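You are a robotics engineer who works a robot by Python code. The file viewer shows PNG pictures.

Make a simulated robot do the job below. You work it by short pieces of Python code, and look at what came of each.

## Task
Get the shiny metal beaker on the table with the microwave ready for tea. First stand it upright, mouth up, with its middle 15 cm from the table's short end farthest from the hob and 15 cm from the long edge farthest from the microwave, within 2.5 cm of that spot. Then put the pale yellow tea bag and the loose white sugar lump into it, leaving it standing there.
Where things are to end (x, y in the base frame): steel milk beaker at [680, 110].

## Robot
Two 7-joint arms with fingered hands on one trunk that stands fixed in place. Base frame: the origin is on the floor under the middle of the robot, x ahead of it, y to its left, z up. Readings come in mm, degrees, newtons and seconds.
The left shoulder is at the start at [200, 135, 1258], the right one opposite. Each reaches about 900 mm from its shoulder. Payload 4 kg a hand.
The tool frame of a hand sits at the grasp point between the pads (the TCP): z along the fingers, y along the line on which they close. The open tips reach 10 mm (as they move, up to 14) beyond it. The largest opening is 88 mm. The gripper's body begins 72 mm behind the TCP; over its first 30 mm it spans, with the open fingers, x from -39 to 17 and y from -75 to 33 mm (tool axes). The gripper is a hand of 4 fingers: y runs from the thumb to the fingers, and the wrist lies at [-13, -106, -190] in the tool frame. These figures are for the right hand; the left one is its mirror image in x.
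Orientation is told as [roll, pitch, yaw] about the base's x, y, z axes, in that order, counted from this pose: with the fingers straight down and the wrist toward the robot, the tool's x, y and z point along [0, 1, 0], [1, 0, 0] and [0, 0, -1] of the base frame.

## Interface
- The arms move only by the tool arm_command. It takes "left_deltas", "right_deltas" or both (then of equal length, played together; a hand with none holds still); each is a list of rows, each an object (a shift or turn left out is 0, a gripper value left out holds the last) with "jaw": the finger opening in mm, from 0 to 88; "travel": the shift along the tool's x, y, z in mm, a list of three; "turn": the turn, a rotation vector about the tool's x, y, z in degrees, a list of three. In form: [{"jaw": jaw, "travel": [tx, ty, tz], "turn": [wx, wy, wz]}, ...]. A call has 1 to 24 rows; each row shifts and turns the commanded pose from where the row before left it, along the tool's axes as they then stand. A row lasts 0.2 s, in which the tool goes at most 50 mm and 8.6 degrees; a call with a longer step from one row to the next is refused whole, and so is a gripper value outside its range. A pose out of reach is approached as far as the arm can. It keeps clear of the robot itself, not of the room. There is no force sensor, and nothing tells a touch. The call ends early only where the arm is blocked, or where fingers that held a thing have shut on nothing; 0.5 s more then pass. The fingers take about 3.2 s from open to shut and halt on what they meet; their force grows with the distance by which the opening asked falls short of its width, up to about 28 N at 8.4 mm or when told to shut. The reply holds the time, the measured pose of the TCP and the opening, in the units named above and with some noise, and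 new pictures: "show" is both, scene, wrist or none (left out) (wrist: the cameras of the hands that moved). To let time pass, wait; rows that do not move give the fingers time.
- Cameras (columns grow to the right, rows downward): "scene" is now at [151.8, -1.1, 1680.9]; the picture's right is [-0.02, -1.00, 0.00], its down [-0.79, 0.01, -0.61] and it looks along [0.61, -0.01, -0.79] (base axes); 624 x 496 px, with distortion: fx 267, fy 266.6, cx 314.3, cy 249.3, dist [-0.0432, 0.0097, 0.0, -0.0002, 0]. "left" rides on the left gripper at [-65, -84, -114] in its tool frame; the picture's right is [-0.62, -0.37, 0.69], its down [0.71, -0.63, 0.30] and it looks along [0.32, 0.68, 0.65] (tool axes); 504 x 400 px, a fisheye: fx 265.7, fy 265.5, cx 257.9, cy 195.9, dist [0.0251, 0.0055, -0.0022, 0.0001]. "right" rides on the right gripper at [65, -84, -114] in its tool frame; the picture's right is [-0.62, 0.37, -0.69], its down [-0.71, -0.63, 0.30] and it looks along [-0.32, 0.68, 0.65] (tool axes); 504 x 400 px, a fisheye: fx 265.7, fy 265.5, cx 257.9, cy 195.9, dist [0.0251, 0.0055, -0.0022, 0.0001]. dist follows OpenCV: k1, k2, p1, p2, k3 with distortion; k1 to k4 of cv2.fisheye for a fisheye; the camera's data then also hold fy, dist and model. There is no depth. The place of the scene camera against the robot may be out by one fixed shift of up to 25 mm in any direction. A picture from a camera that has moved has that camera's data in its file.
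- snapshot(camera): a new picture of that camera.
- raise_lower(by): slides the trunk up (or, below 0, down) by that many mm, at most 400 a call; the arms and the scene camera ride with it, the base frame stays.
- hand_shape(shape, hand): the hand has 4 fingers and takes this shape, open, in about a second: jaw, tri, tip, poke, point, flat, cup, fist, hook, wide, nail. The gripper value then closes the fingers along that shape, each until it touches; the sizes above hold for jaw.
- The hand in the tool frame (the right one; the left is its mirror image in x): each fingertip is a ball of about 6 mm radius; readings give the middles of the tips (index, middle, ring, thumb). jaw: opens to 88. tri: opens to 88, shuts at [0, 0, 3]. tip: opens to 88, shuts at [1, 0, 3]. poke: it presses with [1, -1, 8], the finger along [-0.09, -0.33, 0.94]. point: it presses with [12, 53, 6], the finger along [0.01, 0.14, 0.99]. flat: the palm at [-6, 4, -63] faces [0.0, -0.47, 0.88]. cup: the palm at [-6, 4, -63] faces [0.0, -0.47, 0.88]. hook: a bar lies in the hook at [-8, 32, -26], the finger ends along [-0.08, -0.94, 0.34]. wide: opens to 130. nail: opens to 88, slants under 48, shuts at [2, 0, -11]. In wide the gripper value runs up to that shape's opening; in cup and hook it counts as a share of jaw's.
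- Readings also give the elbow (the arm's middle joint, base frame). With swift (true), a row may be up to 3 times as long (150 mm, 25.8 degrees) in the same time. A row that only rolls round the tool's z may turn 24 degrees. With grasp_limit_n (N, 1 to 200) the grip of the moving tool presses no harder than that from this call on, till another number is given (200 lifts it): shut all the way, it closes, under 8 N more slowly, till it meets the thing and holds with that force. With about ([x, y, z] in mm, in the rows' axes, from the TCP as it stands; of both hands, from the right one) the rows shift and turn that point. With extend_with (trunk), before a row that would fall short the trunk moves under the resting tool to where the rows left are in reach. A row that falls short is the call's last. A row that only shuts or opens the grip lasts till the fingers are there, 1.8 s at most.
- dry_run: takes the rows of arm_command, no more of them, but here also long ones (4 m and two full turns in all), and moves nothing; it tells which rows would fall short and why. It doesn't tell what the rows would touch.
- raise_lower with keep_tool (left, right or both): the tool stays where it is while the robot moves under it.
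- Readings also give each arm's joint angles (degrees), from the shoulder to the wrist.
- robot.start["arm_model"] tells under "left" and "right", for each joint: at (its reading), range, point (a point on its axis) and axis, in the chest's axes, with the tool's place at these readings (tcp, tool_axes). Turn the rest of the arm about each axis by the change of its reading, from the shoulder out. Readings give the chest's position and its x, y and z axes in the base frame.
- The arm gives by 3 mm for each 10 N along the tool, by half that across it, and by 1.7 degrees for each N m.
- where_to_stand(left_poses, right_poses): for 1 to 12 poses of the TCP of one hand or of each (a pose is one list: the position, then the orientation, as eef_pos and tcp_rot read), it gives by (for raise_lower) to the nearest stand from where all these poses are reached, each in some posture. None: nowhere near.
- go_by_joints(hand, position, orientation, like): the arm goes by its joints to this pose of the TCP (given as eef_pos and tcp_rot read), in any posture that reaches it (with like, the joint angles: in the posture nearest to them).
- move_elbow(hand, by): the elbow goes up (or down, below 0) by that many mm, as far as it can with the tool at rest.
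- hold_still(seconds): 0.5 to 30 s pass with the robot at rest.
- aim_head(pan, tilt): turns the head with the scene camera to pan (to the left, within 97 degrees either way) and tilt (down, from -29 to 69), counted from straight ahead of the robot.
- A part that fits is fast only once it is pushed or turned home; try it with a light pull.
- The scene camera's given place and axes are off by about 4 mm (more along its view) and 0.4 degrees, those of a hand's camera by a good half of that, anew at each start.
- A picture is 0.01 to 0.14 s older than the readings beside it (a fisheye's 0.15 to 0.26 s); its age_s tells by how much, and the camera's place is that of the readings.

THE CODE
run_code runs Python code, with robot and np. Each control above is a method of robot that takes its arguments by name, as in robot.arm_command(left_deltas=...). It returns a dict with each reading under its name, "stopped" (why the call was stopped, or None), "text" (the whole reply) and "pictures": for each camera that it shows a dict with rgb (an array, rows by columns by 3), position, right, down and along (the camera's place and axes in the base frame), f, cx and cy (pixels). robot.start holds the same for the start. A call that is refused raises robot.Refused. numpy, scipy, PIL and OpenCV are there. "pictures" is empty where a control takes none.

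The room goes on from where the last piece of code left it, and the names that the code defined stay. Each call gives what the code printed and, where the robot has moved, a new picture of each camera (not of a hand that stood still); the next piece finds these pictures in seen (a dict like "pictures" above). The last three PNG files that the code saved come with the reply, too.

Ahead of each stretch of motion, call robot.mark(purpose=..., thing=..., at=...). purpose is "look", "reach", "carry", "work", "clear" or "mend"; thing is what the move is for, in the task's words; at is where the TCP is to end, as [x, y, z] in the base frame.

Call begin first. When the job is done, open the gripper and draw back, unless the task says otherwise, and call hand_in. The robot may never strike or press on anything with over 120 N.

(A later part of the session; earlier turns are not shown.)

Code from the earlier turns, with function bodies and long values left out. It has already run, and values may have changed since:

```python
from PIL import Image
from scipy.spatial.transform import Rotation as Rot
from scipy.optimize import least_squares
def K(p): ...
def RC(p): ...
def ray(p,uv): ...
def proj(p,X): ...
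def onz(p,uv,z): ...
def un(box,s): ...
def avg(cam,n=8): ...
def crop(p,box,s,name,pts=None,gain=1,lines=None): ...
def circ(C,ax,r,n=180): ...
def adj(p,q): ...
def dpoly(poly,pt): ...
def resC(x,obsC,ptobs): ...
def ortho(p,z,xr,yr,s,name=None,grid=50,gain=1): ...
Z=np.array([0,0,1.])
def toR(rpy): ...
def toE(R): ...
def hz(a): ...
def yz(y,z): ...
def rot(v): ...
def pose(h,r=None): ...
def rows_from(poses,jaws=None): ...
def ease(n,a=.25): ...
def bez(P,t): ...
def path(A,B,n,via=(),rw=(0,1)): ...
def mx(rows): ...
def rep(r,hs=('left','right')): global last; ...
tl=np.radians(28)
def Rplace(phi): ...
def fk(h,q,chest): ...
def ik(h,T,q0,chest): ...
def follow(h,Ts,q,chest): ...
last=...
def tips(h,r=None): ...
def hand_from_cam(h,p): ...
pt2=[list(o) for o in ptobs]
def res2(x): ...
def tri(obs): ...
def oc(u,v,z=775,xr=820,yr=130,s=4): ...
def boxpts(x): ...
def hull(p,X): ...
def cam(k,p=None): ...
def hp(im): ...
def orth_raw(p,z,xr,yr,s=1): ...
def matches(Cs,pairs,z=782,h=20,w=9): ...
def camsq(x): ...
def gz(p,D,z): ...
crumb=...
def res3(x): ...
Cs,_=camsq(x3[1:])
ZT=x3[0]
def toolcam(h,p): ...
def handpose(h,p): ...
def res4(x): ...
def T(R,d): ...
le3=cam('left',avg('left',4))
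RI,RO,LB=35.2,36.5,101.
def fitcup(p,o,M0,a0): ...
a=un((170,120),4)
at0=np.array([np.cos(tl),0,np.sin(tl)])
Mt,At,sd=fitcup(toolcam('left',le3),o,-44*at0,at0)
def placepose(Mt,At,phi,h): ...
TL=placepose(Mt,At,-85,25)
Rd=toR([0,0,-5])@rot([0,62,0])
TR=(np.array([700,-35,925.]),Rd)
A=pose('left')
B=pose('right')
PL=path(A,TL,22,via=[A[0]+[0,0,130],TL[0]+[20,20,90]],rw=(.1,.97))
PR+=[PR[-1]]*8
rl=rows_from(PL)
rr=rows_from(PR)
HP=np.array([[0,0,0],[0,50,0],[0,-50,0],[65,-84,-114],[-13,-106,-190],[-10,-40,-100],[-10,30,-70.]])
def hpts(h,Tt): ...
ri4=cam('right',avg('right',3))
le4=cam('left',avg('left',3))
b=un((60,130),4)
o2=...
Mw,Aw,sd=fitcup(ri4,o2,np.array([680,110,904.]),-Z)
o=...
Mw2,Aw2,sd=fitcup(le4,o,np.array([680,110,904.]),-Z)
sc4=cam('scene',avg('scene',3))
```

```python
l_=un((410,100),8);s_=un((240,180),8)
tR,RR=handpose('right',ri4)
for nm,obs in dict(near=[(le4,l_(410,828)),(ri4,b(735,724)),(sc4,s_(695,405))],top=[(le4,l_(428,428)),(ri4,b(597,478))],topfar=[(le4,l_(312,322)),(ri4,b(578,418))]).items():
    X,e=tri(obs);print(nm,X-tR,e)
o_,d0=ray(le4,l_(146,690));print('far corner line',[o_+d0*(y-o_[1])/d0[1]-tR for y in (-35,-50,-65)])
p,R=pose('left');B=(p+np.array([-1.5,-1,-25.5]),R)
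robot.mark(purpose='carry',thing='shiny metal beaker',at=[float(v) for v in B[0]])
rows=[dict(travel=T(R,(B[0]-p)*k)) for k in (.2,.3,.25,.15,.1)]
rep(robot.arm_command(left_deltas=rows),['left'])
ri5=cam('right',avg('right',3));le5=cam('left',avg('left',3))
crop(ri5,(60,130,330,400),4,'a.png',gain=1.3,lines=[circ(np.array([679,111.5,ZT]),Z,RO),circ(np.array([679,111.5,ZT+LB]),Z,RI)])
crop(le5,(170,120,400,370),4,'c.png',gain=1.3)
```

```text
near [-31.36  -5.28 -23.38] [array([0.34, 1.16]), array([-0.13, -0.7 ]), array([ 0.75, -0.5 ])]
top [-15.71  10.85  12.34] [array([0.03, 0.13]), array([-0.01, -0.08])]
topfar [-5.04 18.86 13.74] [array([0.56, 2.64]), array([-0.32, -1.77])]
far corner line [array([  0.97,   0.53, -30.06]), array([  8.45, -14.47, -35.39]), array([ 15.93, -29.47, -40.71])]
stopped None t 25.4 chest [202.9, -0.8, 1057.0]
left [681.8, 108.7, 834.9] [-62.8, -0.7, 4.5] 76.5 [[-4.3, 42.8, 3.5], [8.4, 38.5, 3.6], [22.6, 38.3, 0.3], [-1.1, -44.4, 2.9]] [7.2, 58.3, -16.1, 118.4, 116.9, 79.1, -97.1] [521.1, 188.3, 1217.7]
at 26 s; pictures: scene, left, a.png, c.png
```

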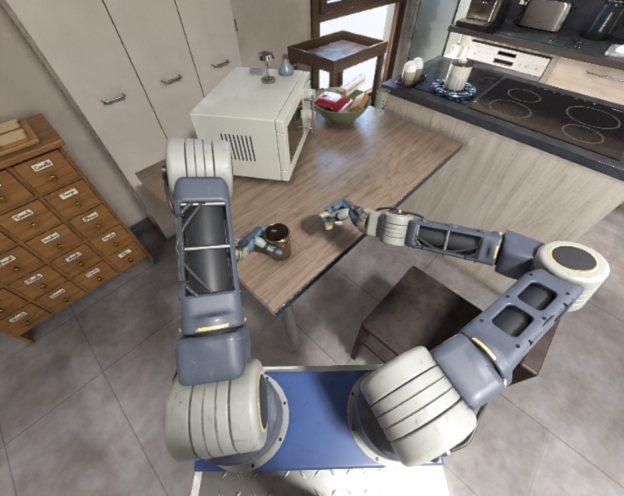

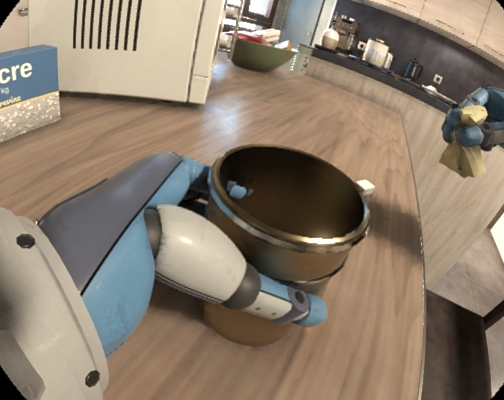

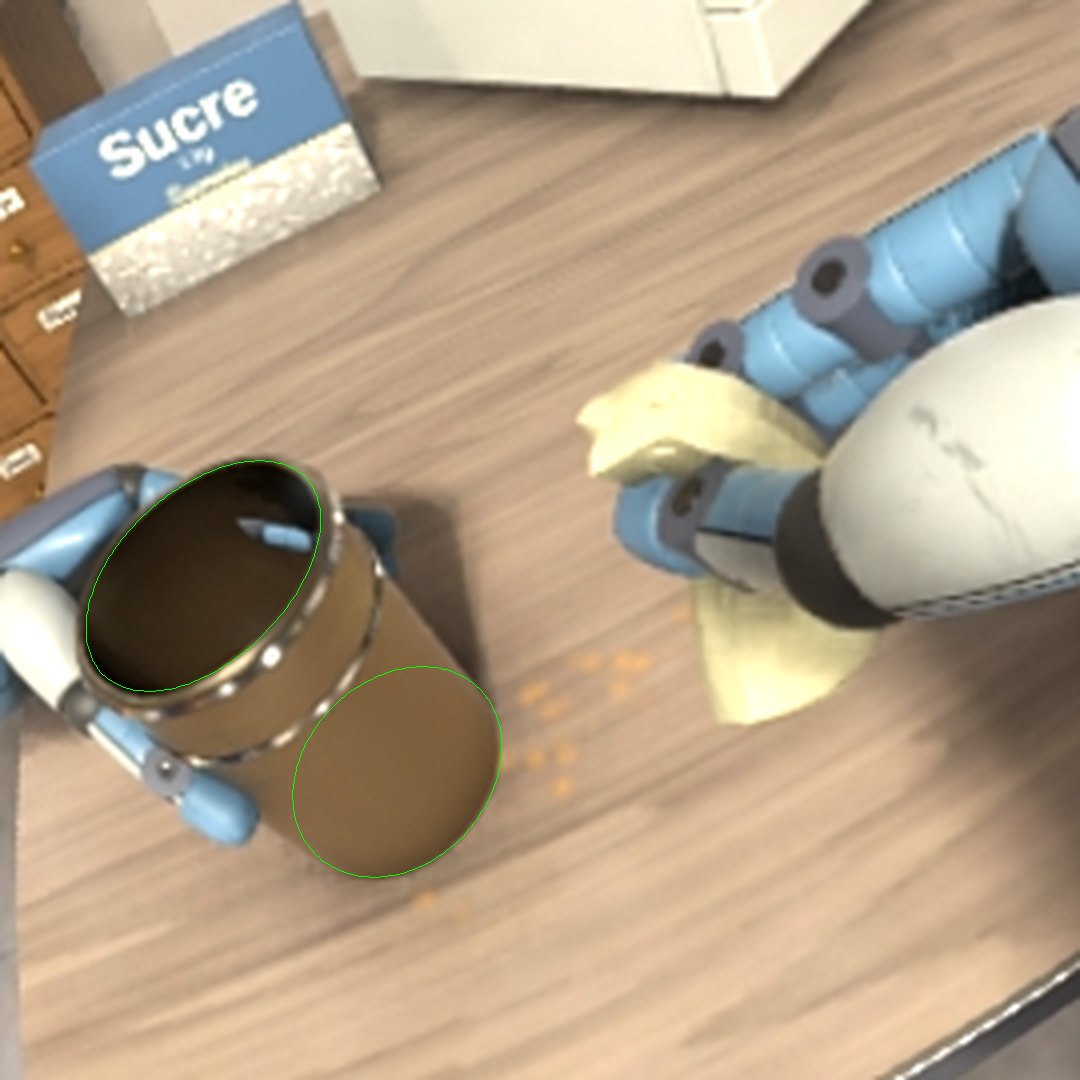

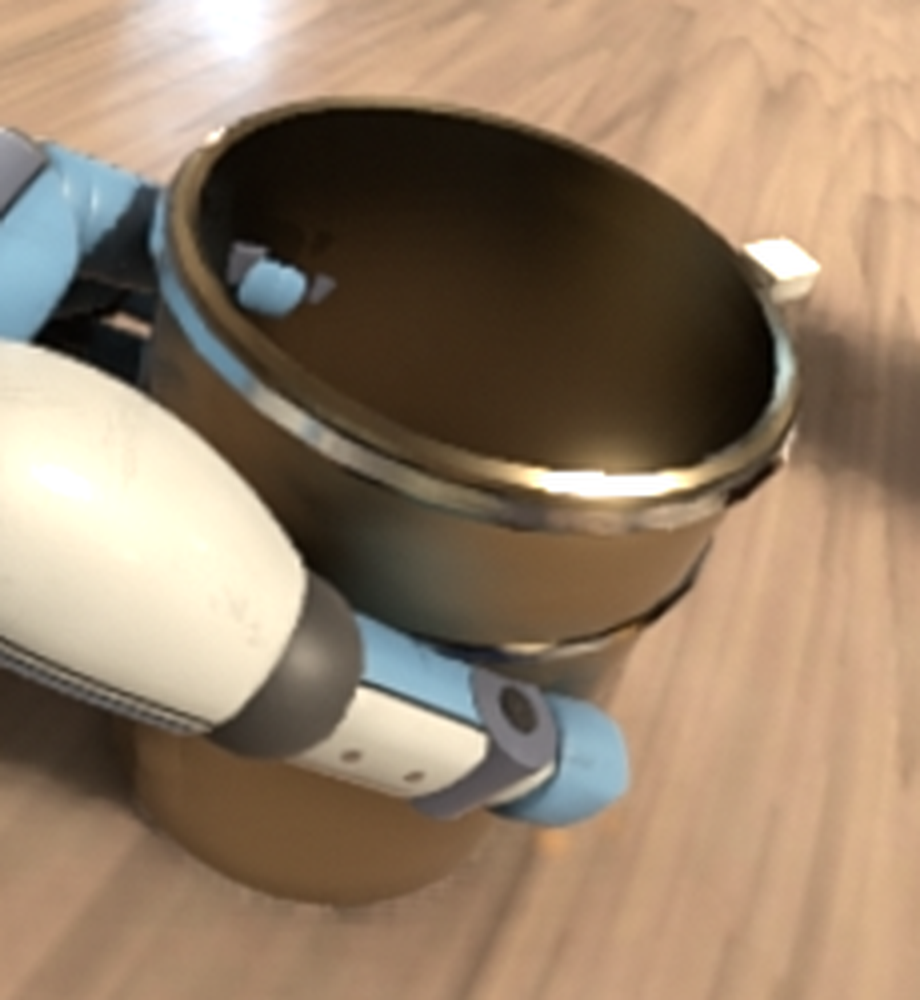

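```python
A=pose('left');B=(np.array([668,262,935.]),A[1])
robot.mark(purpose='clear',thing='shiny metal beaker',at=[float(v) for v in B[0]])
rows=[dict(jaw=114)]+rows_from(path(A,B,9,via=[A[0]-A[1][:,2]*110]));print(mx(rows[1:]))
rep(robot.arm_command(left_deltas=rows))
ri5=cam('right',avg('right',3));le5=cam('left',avg('left',3))
crop(ri5,(60,130,330,400),4,'a.png',gain=1.3,lines=[circ(np.array([679,111.5,ZT]),Z,RO),circ(np.array([679,111.5,ZT+LB]),Z,RI)])
crop(le5,(320,140,480,340),5,'c.png',gain=1.2,lines=[circ(np.array([679,111.5,ZT]),Z,RO),circ(np.array([679,111.5,ZT+LB]),Z,RI)])
```

```text
(np.float64(27.2), np.float64(0.0))
stopped None t 29.1 chest [202.1, 0.6, 1057.6]
left [666.7, 263.9, 934.0] [-62.8, -0.5, 4.5] 113.7 [[-4.7, 61.6, -6.1], [8.5, 62.9, -4.5], [22.9, 63.3, -8.1], [0.1, -63.0, -5.9]] [19.6, 49.4, -27.3, 109.2, 95.5, 86.5, -80.5] [472.5, 251.3, 1269.4]
right [699.2, -34.9, 921.7] [61.9, 0.0, -4.9] 0.0 [[8.1, -0.4, 2.9], [-6.2, 0.6, 4.6], [-21.6, -3.5, -55.7], [0.5, -10.6, 4.0]] [64.8, 85.1, 76.8, 124.0, -150.2, 16.1, 133.4] [386.8, -443.7, 1079.6]
at 30 s; pictures: scene, left, a.png, c.png
```

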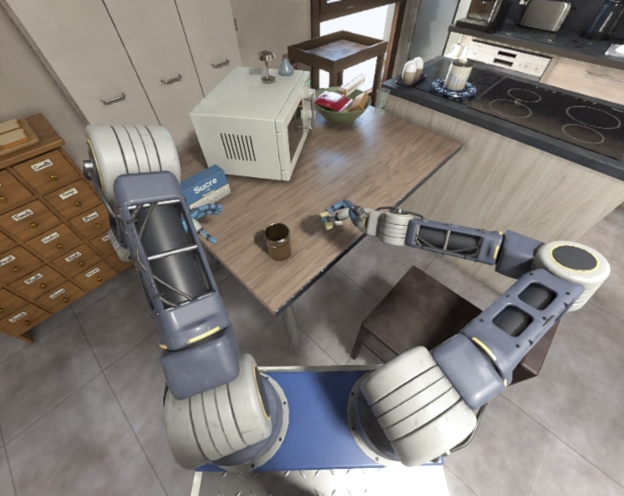

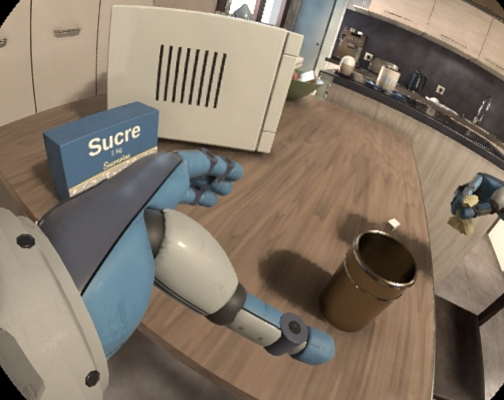

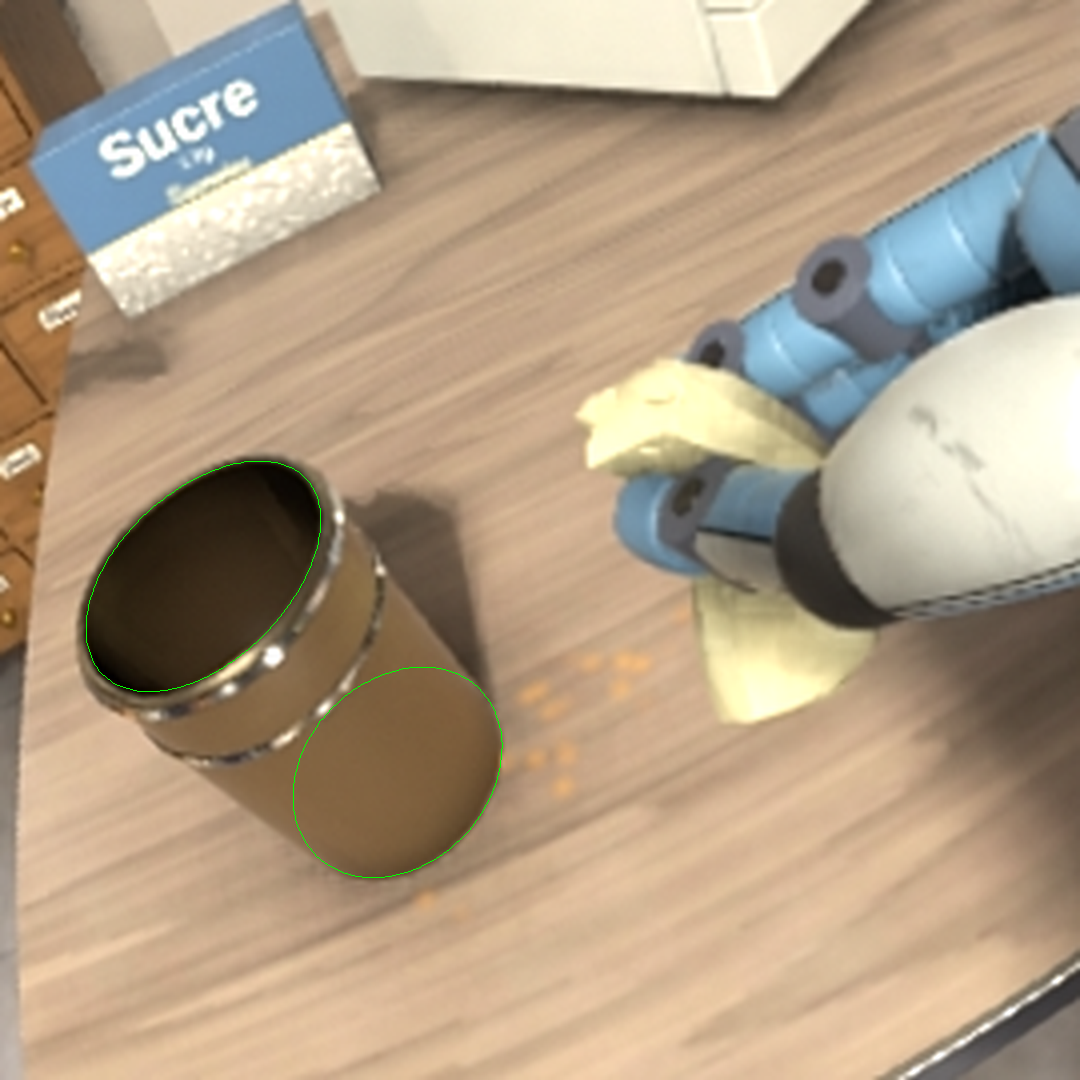

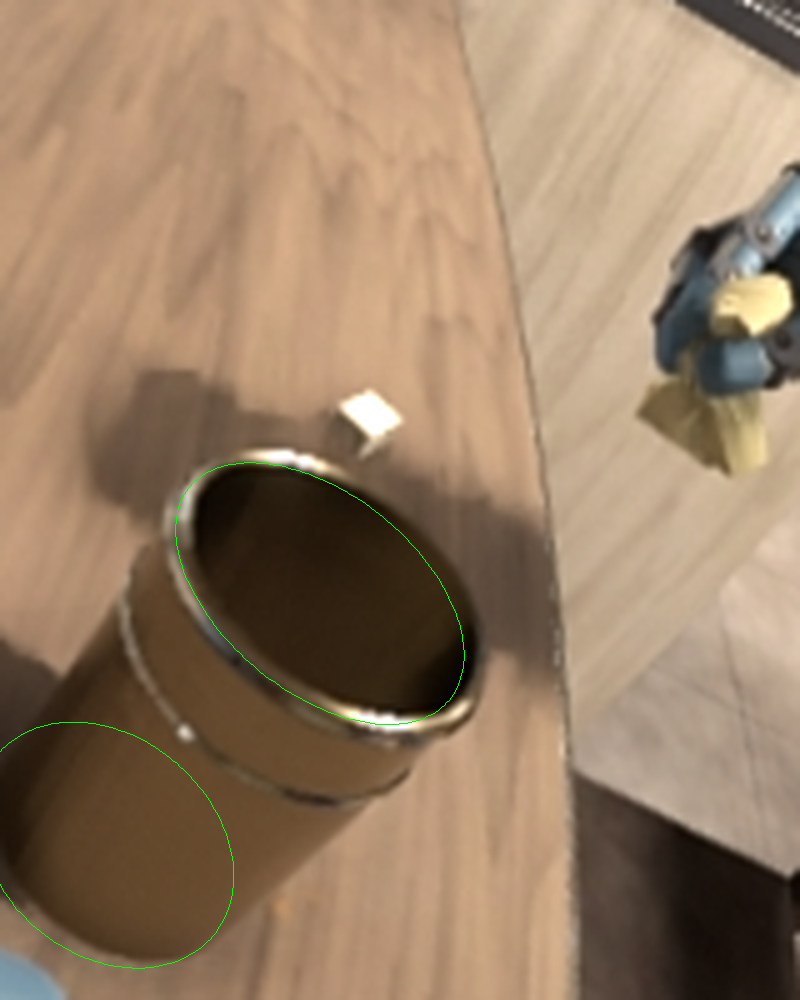

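```python
BC=np.array([679,111,ZT])
A=pose('right');B=(np.array([685,118,898.5]),A[1])
PR=path(A,B,11,via=[[690,70,945],[685,122,950],[685,118,935]]);print([p[0].round().tolist() for p in PR])
robot.mark(purpose='carry',thing='pale yellow tea bag',at=[float(v) for v in B[0]])
rep(robot.arm_command(right_deltas=rows_from(PR)),['right'])
ri6=cam('right',avg('right',3));le6=cam('left',avg('left',3));sc6=cam('scene',avg('scene',3))
crop(ri6,(140,170,340,390),4,'a.png',gain=1.3)
crop(le6,(320,150,480,340),5,'b.png',gain=1.2)
crop(sc6,(250,195,330,270),11,'c.png',gain=1.3)
```

```text
[[699.0, -35.0, 922.0], [699.0, -31.0, 923.0], [698.0, -19.0, 925.0], [696.0, 1.0, 929.0], [694.0, 23.0, 934.0], [692.0, 46.0, 937.0], [690.0, 68.0, 940.0], [688.0, 91.0, 941.0], [686.0, 112.0, 934.0], [685.0, 118.0, 915.0], [685.0, 118.0, 903.0], [685.0, 118.0, 898.0]]
stopped None t 32.1 chest [201.2, 0.1, 1057.7]
right [686.0, 119.3, 900.1] [61.9, 0.0, -4.9] 0.0 [[8.1, -0.4, 2.9], [-6.2, 0.6, 4.6], [-21.6, -3.5, -55.7], [0.5, -10.6, 4.0]] [44.5, 102.6, 83.8, 124.7, -157.4, 42.7, 132.2] [478.7, -353.6, 976.0]
at 33 s; pictures: scene, right, a.png, b.png, c.png
```

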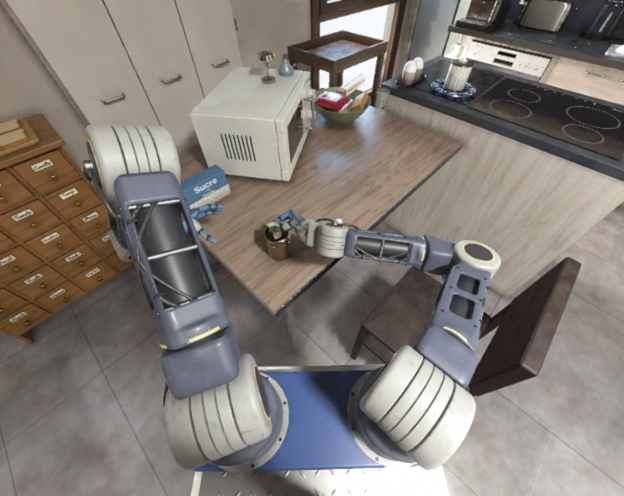

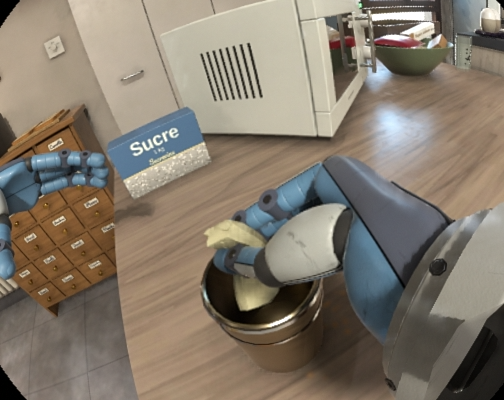

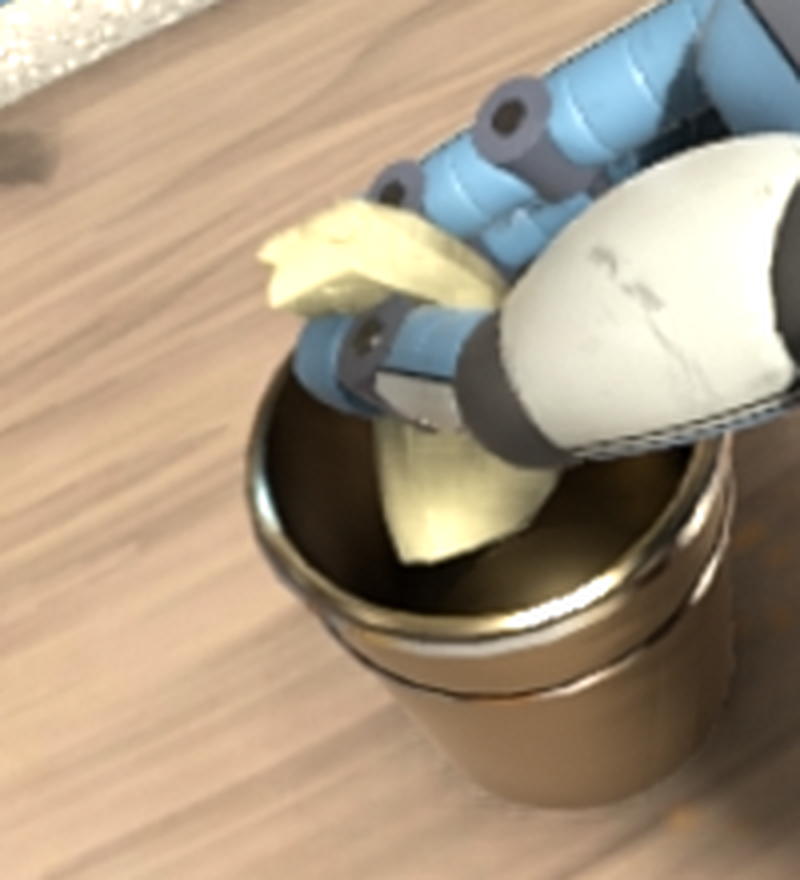

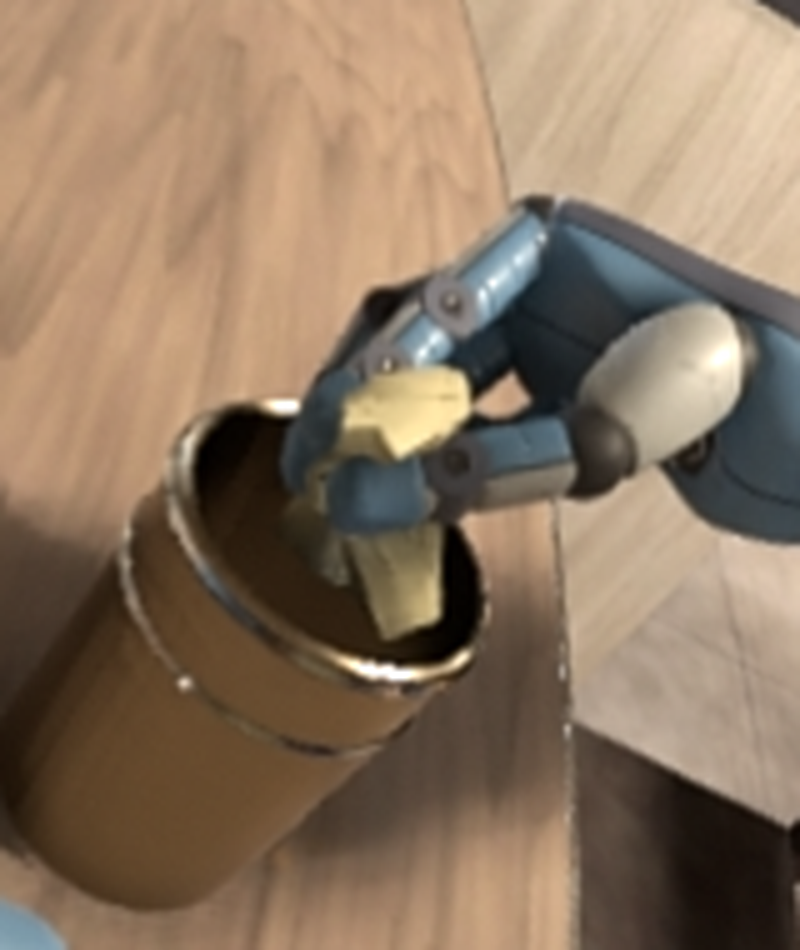

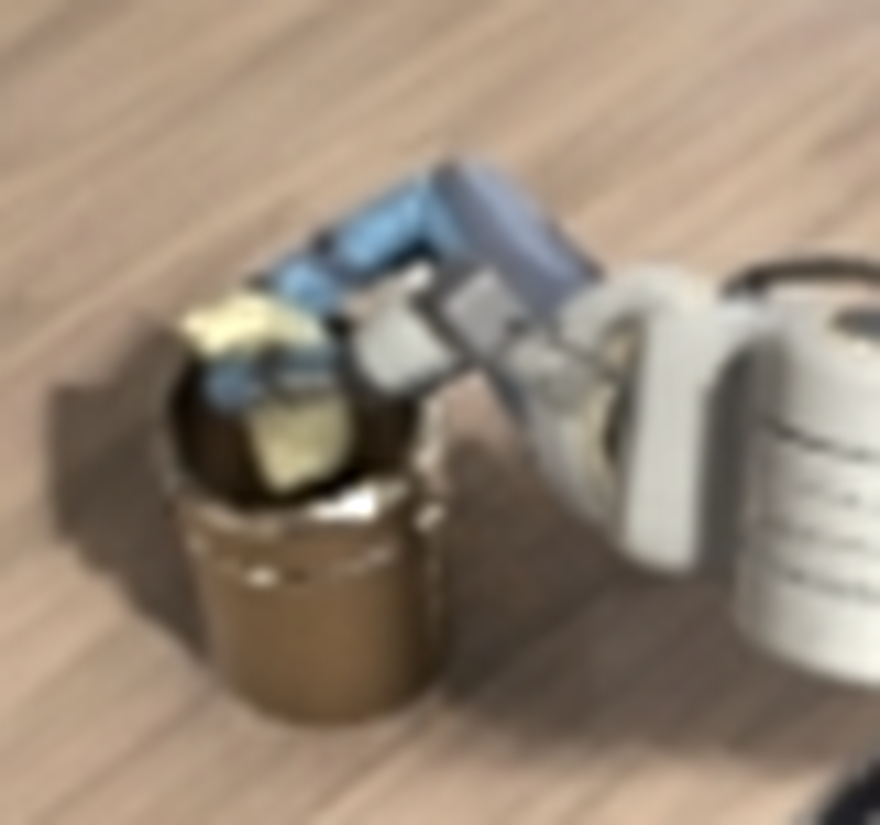

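```python
robot.mark(purpose='clear',thing='pale yellow tea bag',at=[float(v) for v in pose('right')[0]])
rep(robot.arm_command(right_deltas=[dict(jaw=54),dict()]),['right'])
ri6=cam('right',avg('right',3));le6=cam('left',avg('left',3));sc6=cam('scene',avg('scene',3))
crop(ri6,(140,170,340,390),4,'a.png',gain=1.6)
crop(le6,(320,150,480,340),5,'b.png',gain=1.2)
crop(sc6,(250,195,330,270),11,'c.png',gain=1.5)
```

```text
stopped None t 34.2 chest [201.2, 0.1, 1057.6]
right [686.0, 119.1, 900.5] [61.9, 0.0, -4.9] 54.1 [[7.0, 33.6, 2.7], [-7.5, 32.8, 3.1], [-20.7, -6.0, -47.4], [0.1, -35.1, 3.0]] [44.5, 102.5, 83.8, 124.7, -157.4, 42.7, 132.2] [478.7, -353.6, 976.0]
at 34 s; pictures: scene, right, a.png, b.png, c.png
```

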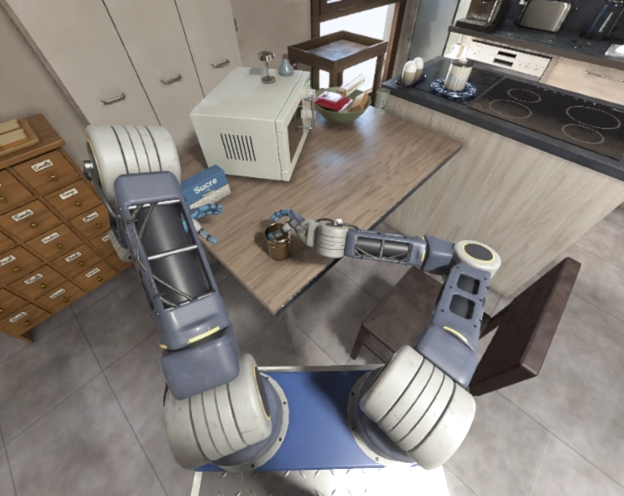

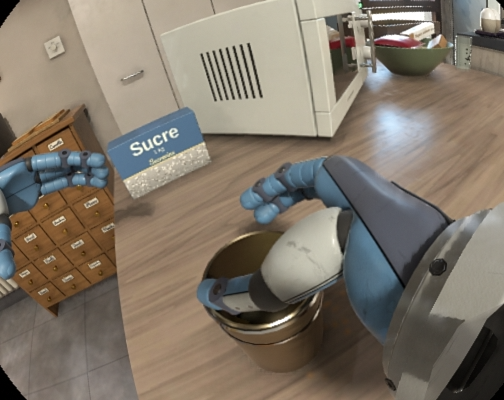

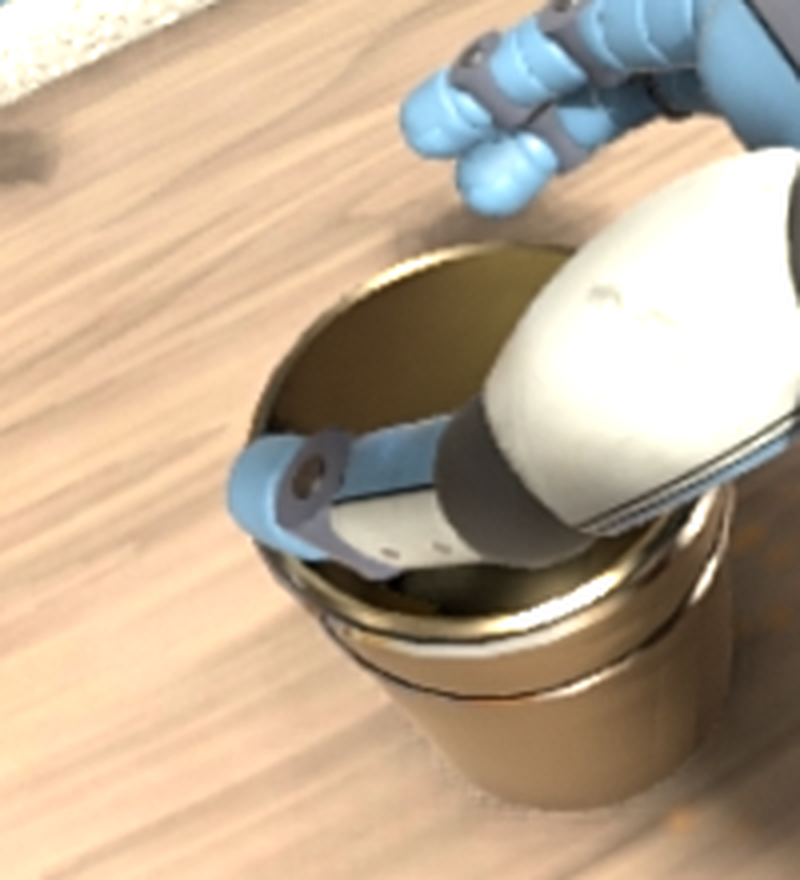

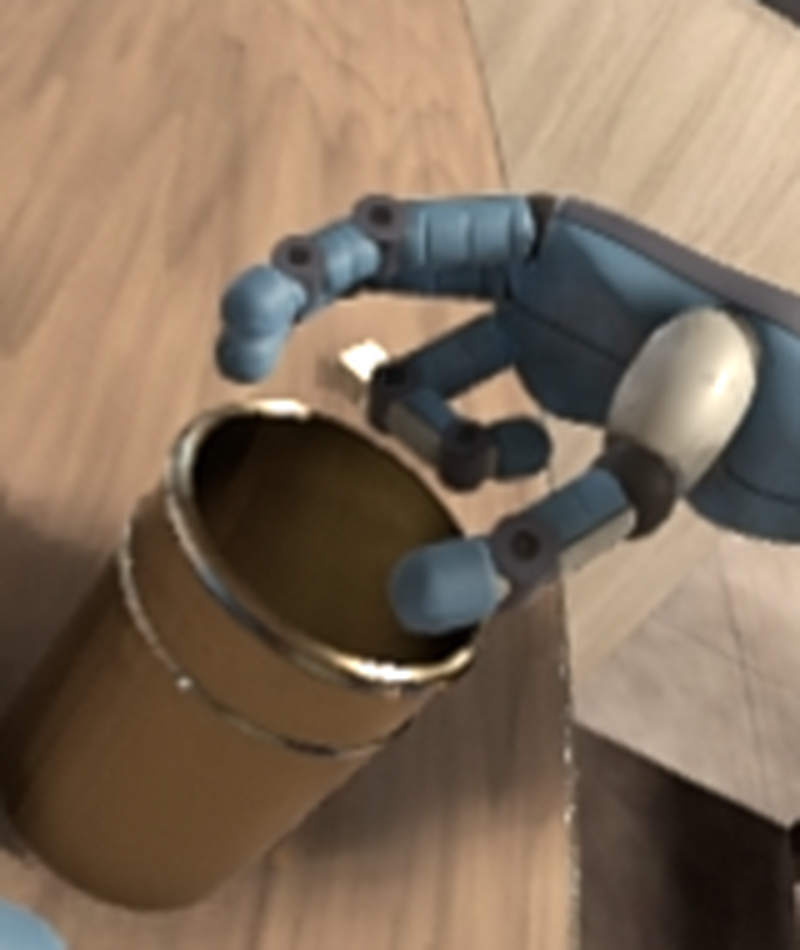

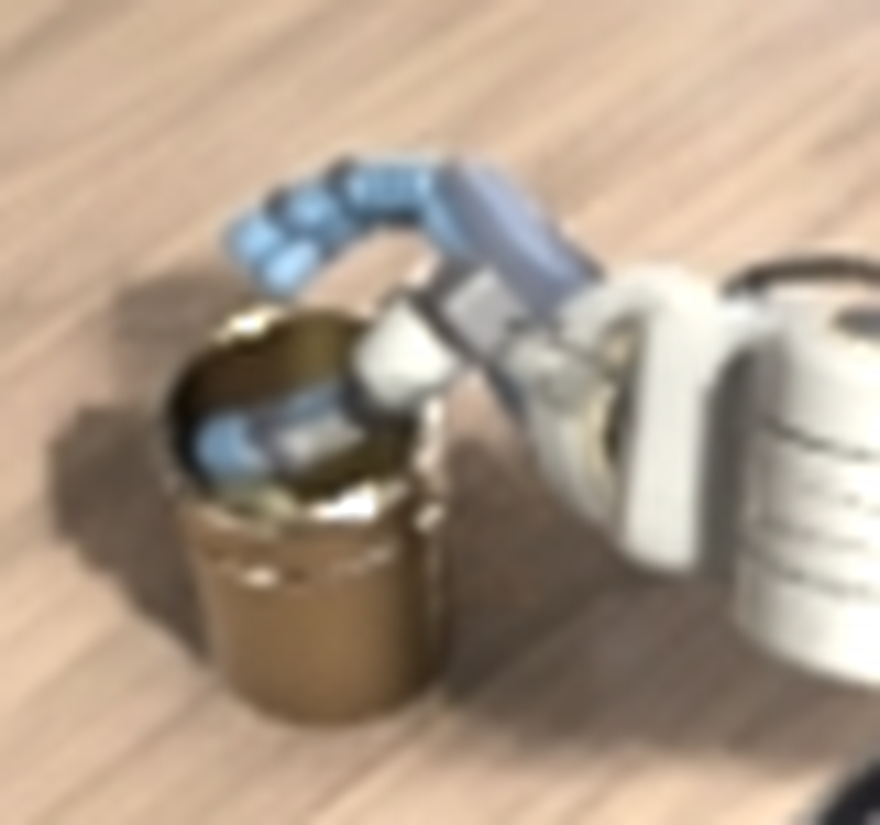

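```python
m_=un((320,140),5)
print(tri([(Cs[i],uv) for p,i,uv in pt2[1]]+[(le5,m_(366,423))]))
for z in (792,796): print(np.array([onz(le5,m_(*u),z) for u in [(339,407),(371,390),(403,420),(372,437)]]))
Rl=toR([0,0,10]);pl=np.array([806,-89,ZT+11.5])
A=pose('right');B=(pl+45*Z,Rl)
PR=path(A,B,15,via=[[700,90,965],[800,-80,940]],rw=(.08,.95));rows=rows_from(PR,jaws=[None]*2+[38]*13);print(mx(rows))
d=robot.dry_run(right_deltas=rows);print(d['text'])
if 'every row is in reach' in d['text']:
    robot.mark(purpose='reach',thing='loose white sugar lump',at=[float(v) for v in pl])
    rep(robot.arm_command(right_deltas=rows),['right'])
    ri7=cam('right',avg('right',3));le7=cam('left',avg('left',3));sc7=cam('scene',avg('scene',3))
    crop(ri7,(160,190,290,320),8,'a.png',pts=tips('right'))
    crop(le7,(365,160,445,245),10,'b.png',pts=tips('right'))
```

```text
(array([802.58, -89.34, 789.3 ]), [array([-0.2 , -0.02]), array([-0.32,  0.37]), array([ 0.41, -0.11]), array([-0.06, -0.19]), array([-0.22, -0.37])])
[[ 808.78  -77.01  792.  ]
 [ 816.1  -103.78  792.  ]
 [ 798.46 -107.56  792.  ]
 [ 791.88  -81.49  792.  ]]
[[ 805.09  -70.56  796.  ]
 [ 812.29  -96.9   796.  ]
 [ 794.93 -100.62  796.  ]
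 [ 788.46  -74.97  796.  ]]
(np.float64(26.4), np.float64(6.5))
every row is in reach
right fingertips at the last pose, as now bent (base frame): [[837.0, -77.0, 831.0], [839.0, -91.0, 831.0], [803.0, -111.0, 881.0], [772.0, -96.0, 831.0]]
stopped None t 37.7 chest [201.2, 0.2, 1057.2]
right [804.3, -88.9, 833.5] [0.1, 0.0, 10.1] 38.1 [[7.1, 26.0, 2.8], [-8.3, 25.0, 2.4], [-21.4, -6.2, -45.8], [-0.4, -26.8, 2.7]] [26.0, 56.3, 40.3, 98.2, -105.8, 20.2, 78.4] [492.8, -253.6, 1234.1]
at 38 s; pictures: scene, right, a.png, b.png
```

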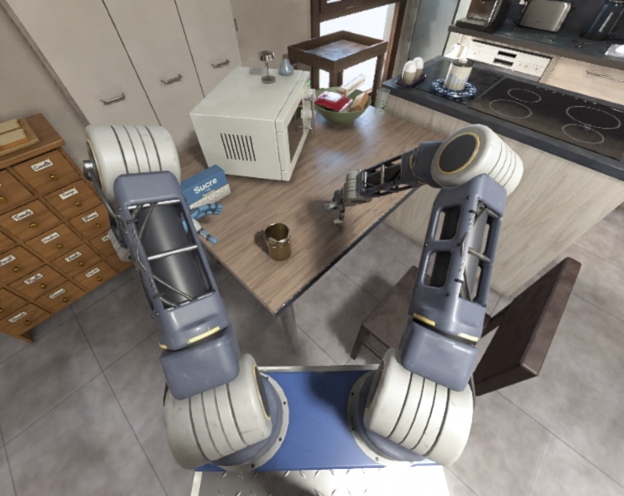

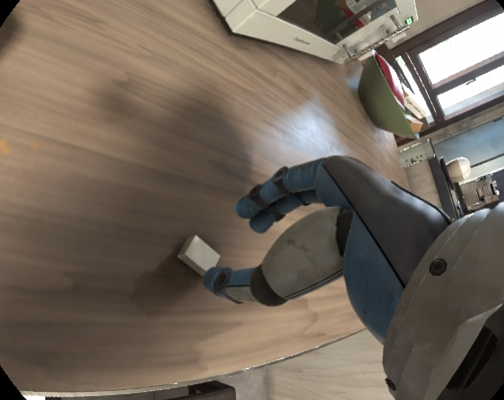

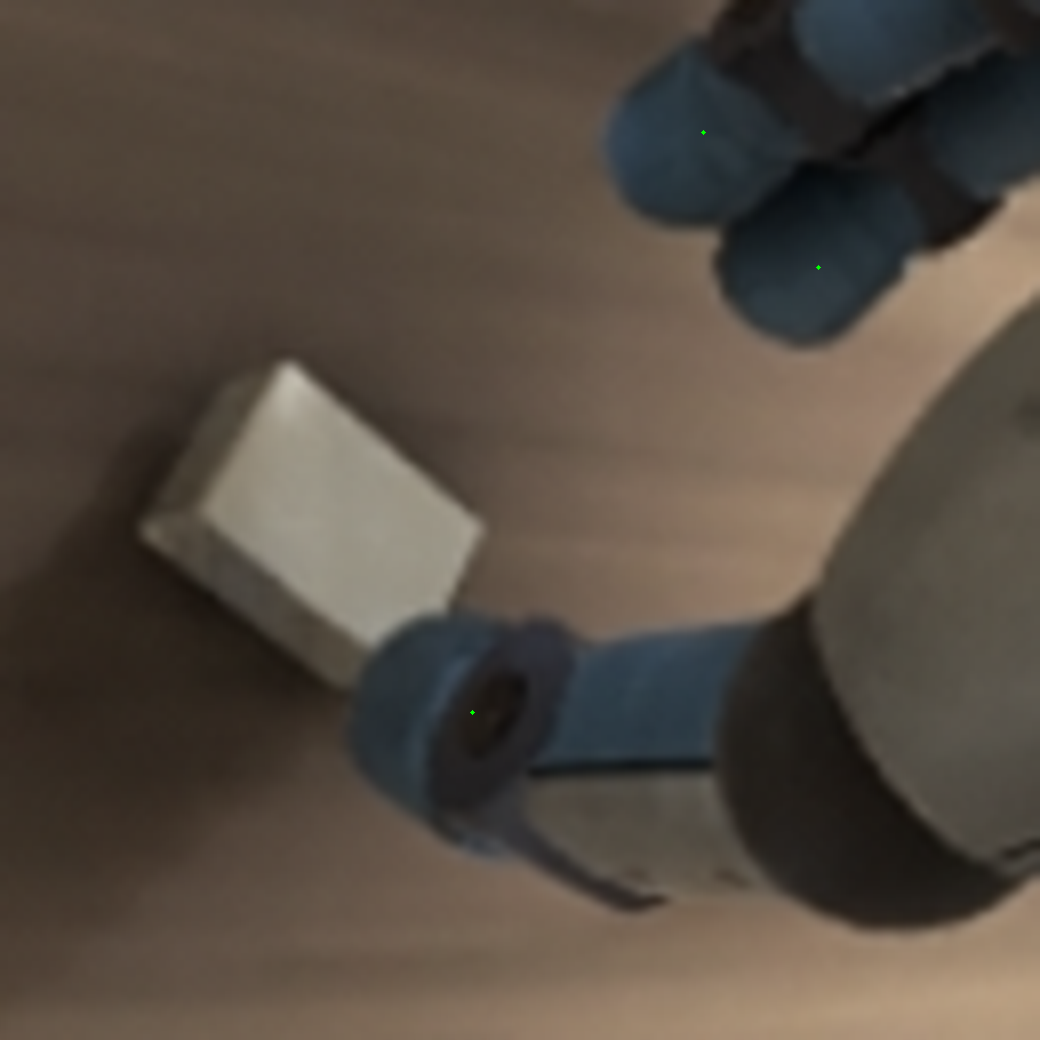

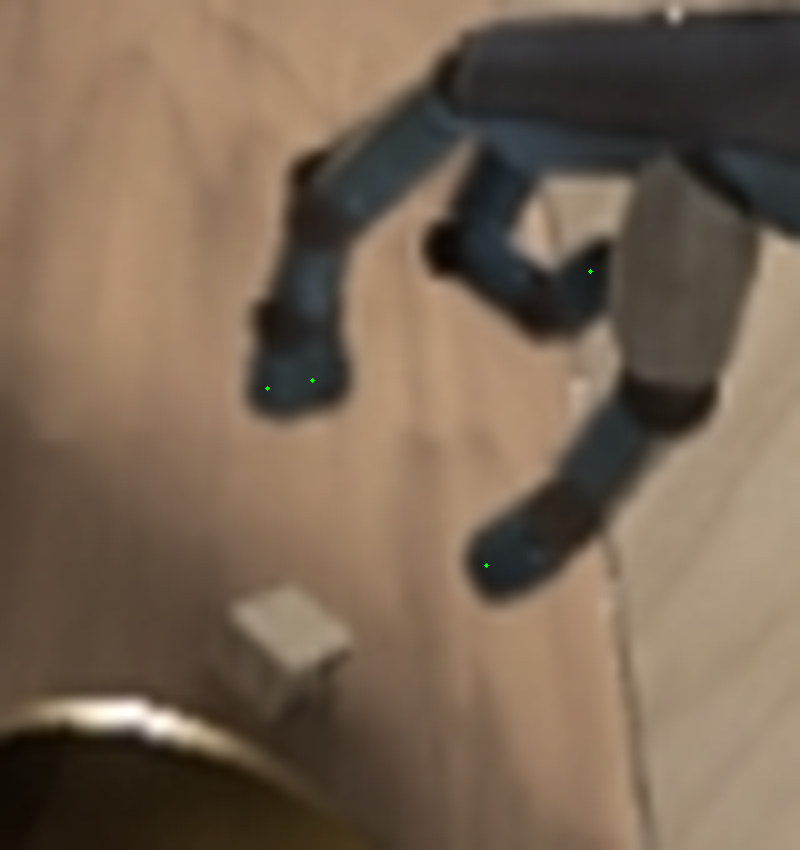

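```python
a=un((160,190),8);b=un((365,160),10)
t,R=handpose('right',ri7);print(t)
for u,v in [((290,358),(228,610)),((488,527),(291,583)),((203,513),(295,673)),((137,530),(270,714))]:
    print(tri([(ri7,a(*u)),(le7,b(*v)-[1.2,-.2])]))
top=np.array([onz(ri7,a(*u),ZT+12.5) for u in [(290,358),(488,527),(203,513)]]);print(top,onz(ri7,a(137,530),ZT))
cL=(top[1]+top[2])/2;e=top[0]-top[1];print(cL,np.degrees(np.arctan2(e[1],e[0]))-90,np.linalg.norm(e),np.linalg.norm(top[0]-top[2]),R.T@(cL-t))
print(fk('right',last['right_joint angles'],np.array(last['chest position']))[0])
```

```text
[804.45 -90.72 832.46]
(array([809.56, -75.9 , 790.45]), [array([ 0.14, -0.15]), array([0.2 , 0.53])])
(array([ 815.5 , -100.73,  790.43]), [array([ 0.09, -0.1 ]), array([0.14, 0.36])])
(array([792.73, -80.45, 790.46]), [array([ 0.05, -0.06]), array([0.09, 0.19])])
(array([791.48, -79.66, 780.81]), [array([ 0.07, -0.09]), array([0.14, 0.27])])
[[ 809.09  -75.81  790.93]
 [ 815.05 -100.55  790.93]
 [ 792.43  -80.35  790.93]] [792.56 -80.2  778.43]
[803.74 -90.45 790.93] 13.549788804238673 25.4484863322216 17.260213299461892 [ 0.22 -0.61 41.54]
[803.01 -89.73 835.58]
at 38 s; pictures: none, as the robot has not moved
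```

```python
A=pose('right');B=(A[0]+A[1]@np.array([0.3,0,43.3]),toR([0,0,13.5]))
robot.mark(purpose='reach',thing='loose white sugar lump',at=[float(v) for v in B[0]])
rep(robot.arm_command(right_deltas=rows_from(path(A,B,5),jaws=[32]*5)+[dict(),dict(jaw=0)],grasp_limit_n=6),['right'])
ri8=cam('right',avg('right',3));le8=cam('left',avg('left',3))
crop(ri8,(180,180,310,310),7,'a.png',gain=1.6)
crop(le8,(365,180,445,265),10,'b.png',gain=1.4)
```

```text
stopped None t 40.5 chest [201.3, 0.1, 1057.2]
right [804.4, -87.5, 790.4] [0.3, 0.0, 13.3] 14.3 [[7.1, 12.0, 4.2], [-6.8, 12.8, 3.3], [-20.8, -5.8, -50.1], [0.4, -13.5, 1.3]] [26.9, 62.8, 41.1, 96.5, -116.0, 20.1, 81.6] [508.8, -266.7, 1198.3]
at 41 s; pictures: scene, right, a.png, b.png
```

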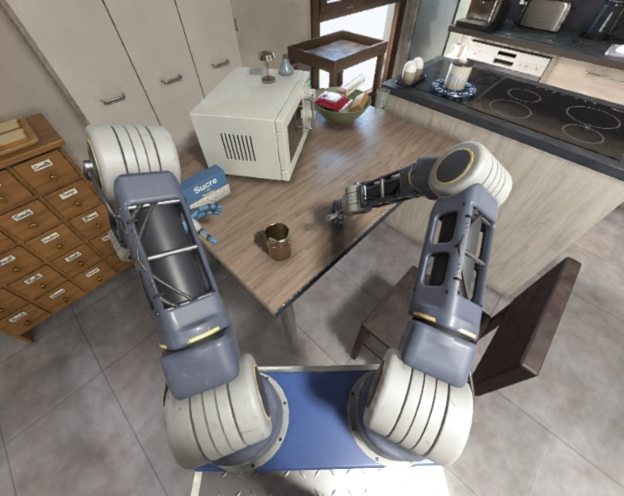

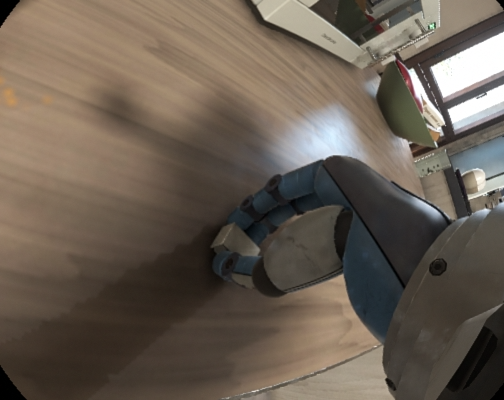

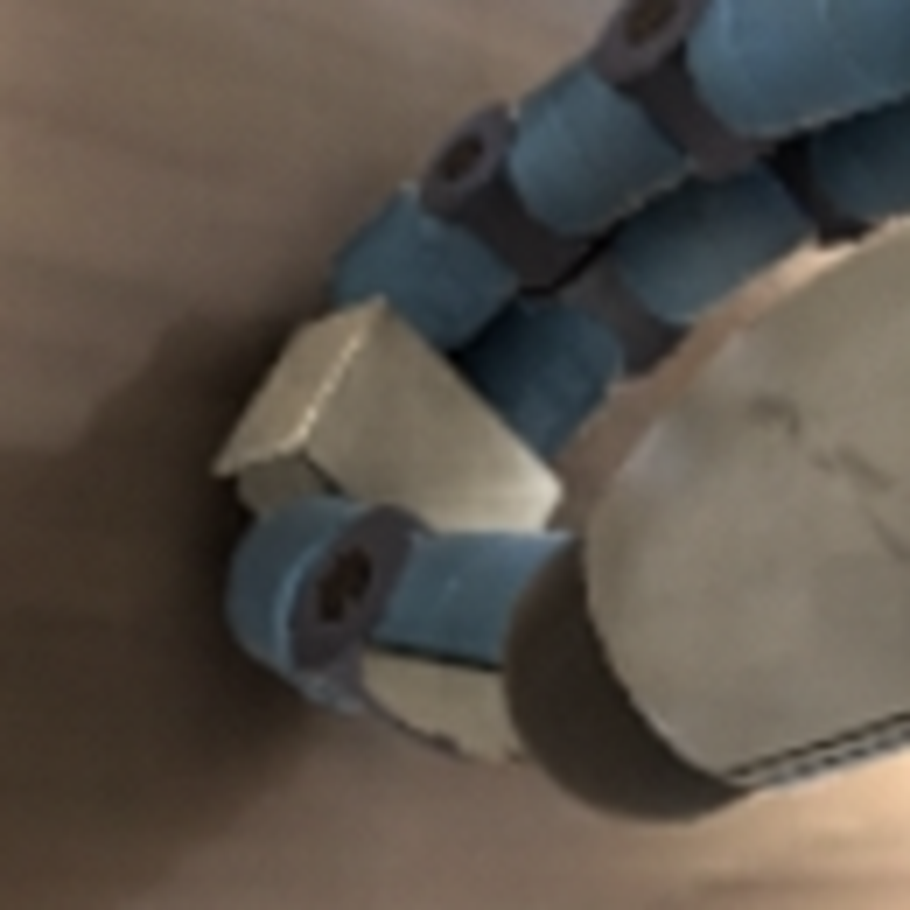

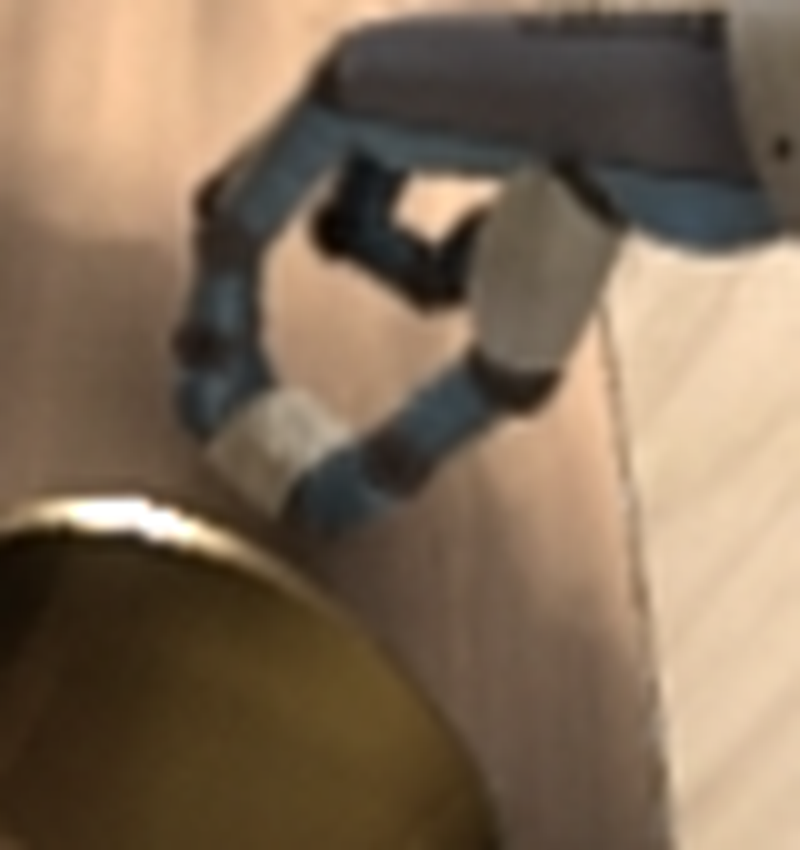

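```python
A=pose('right');B=(np.array([680.5,111.5,880.]),toR([0,0,25]))
PR=path(A,B,16,via=[A[0]+[0,0,130],[715,55,950],[680,113,960],[680.5,111.5,930]]);rows=rows_from(PR);print(mx(rows),[(int(np.linalg.norm(p[0][:2]-BC[:2])),int(p[0][2])) for p in PR])
d=robot.dry_run(right_deltas=rows);print(d['text'])
if 'every row is in reach' in d['text']:
    robot.mark(purpose='carry',thing='loose white sugar lump',at=[float(v) for v in B[0]])
    rep(robot.arm_command(right_deltas=rows),['right'])
    ri9=cam('right',avg('right',3));le9=cam('left',avg('left',3))
    crop(ri9,(120,160,340,390),4,'a.png',gain=1.6)
    crop(le9,(320,150,480,340),5,'b.png',gain=1.3)
```

```text
(np.float64(29.4), np.float64(1.0)) [(234, 790), (234, 794), (233, 805), (230, 823), (220, 846), (202, 870), (181, 890), (156, 906), (130, 919), (102, 929), (74, 936), (45, 939), (16, 933), (2, 912), (1, 894), (1, 883), (1, 880)]
every row is in reach
right fingertips at the last pose, as now bent (base frame): [[689.0, 121.0, 876.0], [695.0, 108.0, 877.0], [684.0, 88.0, 930.0], [668.0, 104.0, 878.0]]
stopped None t 44.1 chest [201.2, 0.4, 1058.0]
right [680.8, 109.6, 881.4] [-0.2, 0.1, 25.0] 13.6 [[7.1, 12.0, 4.2], [-6.8, 12.8, 3.3], [-20.8, -3.6, -54.2], [-0.1, -14.3, 2.3]] [8.8, 45.4, 45.9, 114.3, -112.3, 27.7, 96.5] [474.6, -150.8, 1292.8]
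at 44 s; pictures: scene, right, a.png, b.png
```

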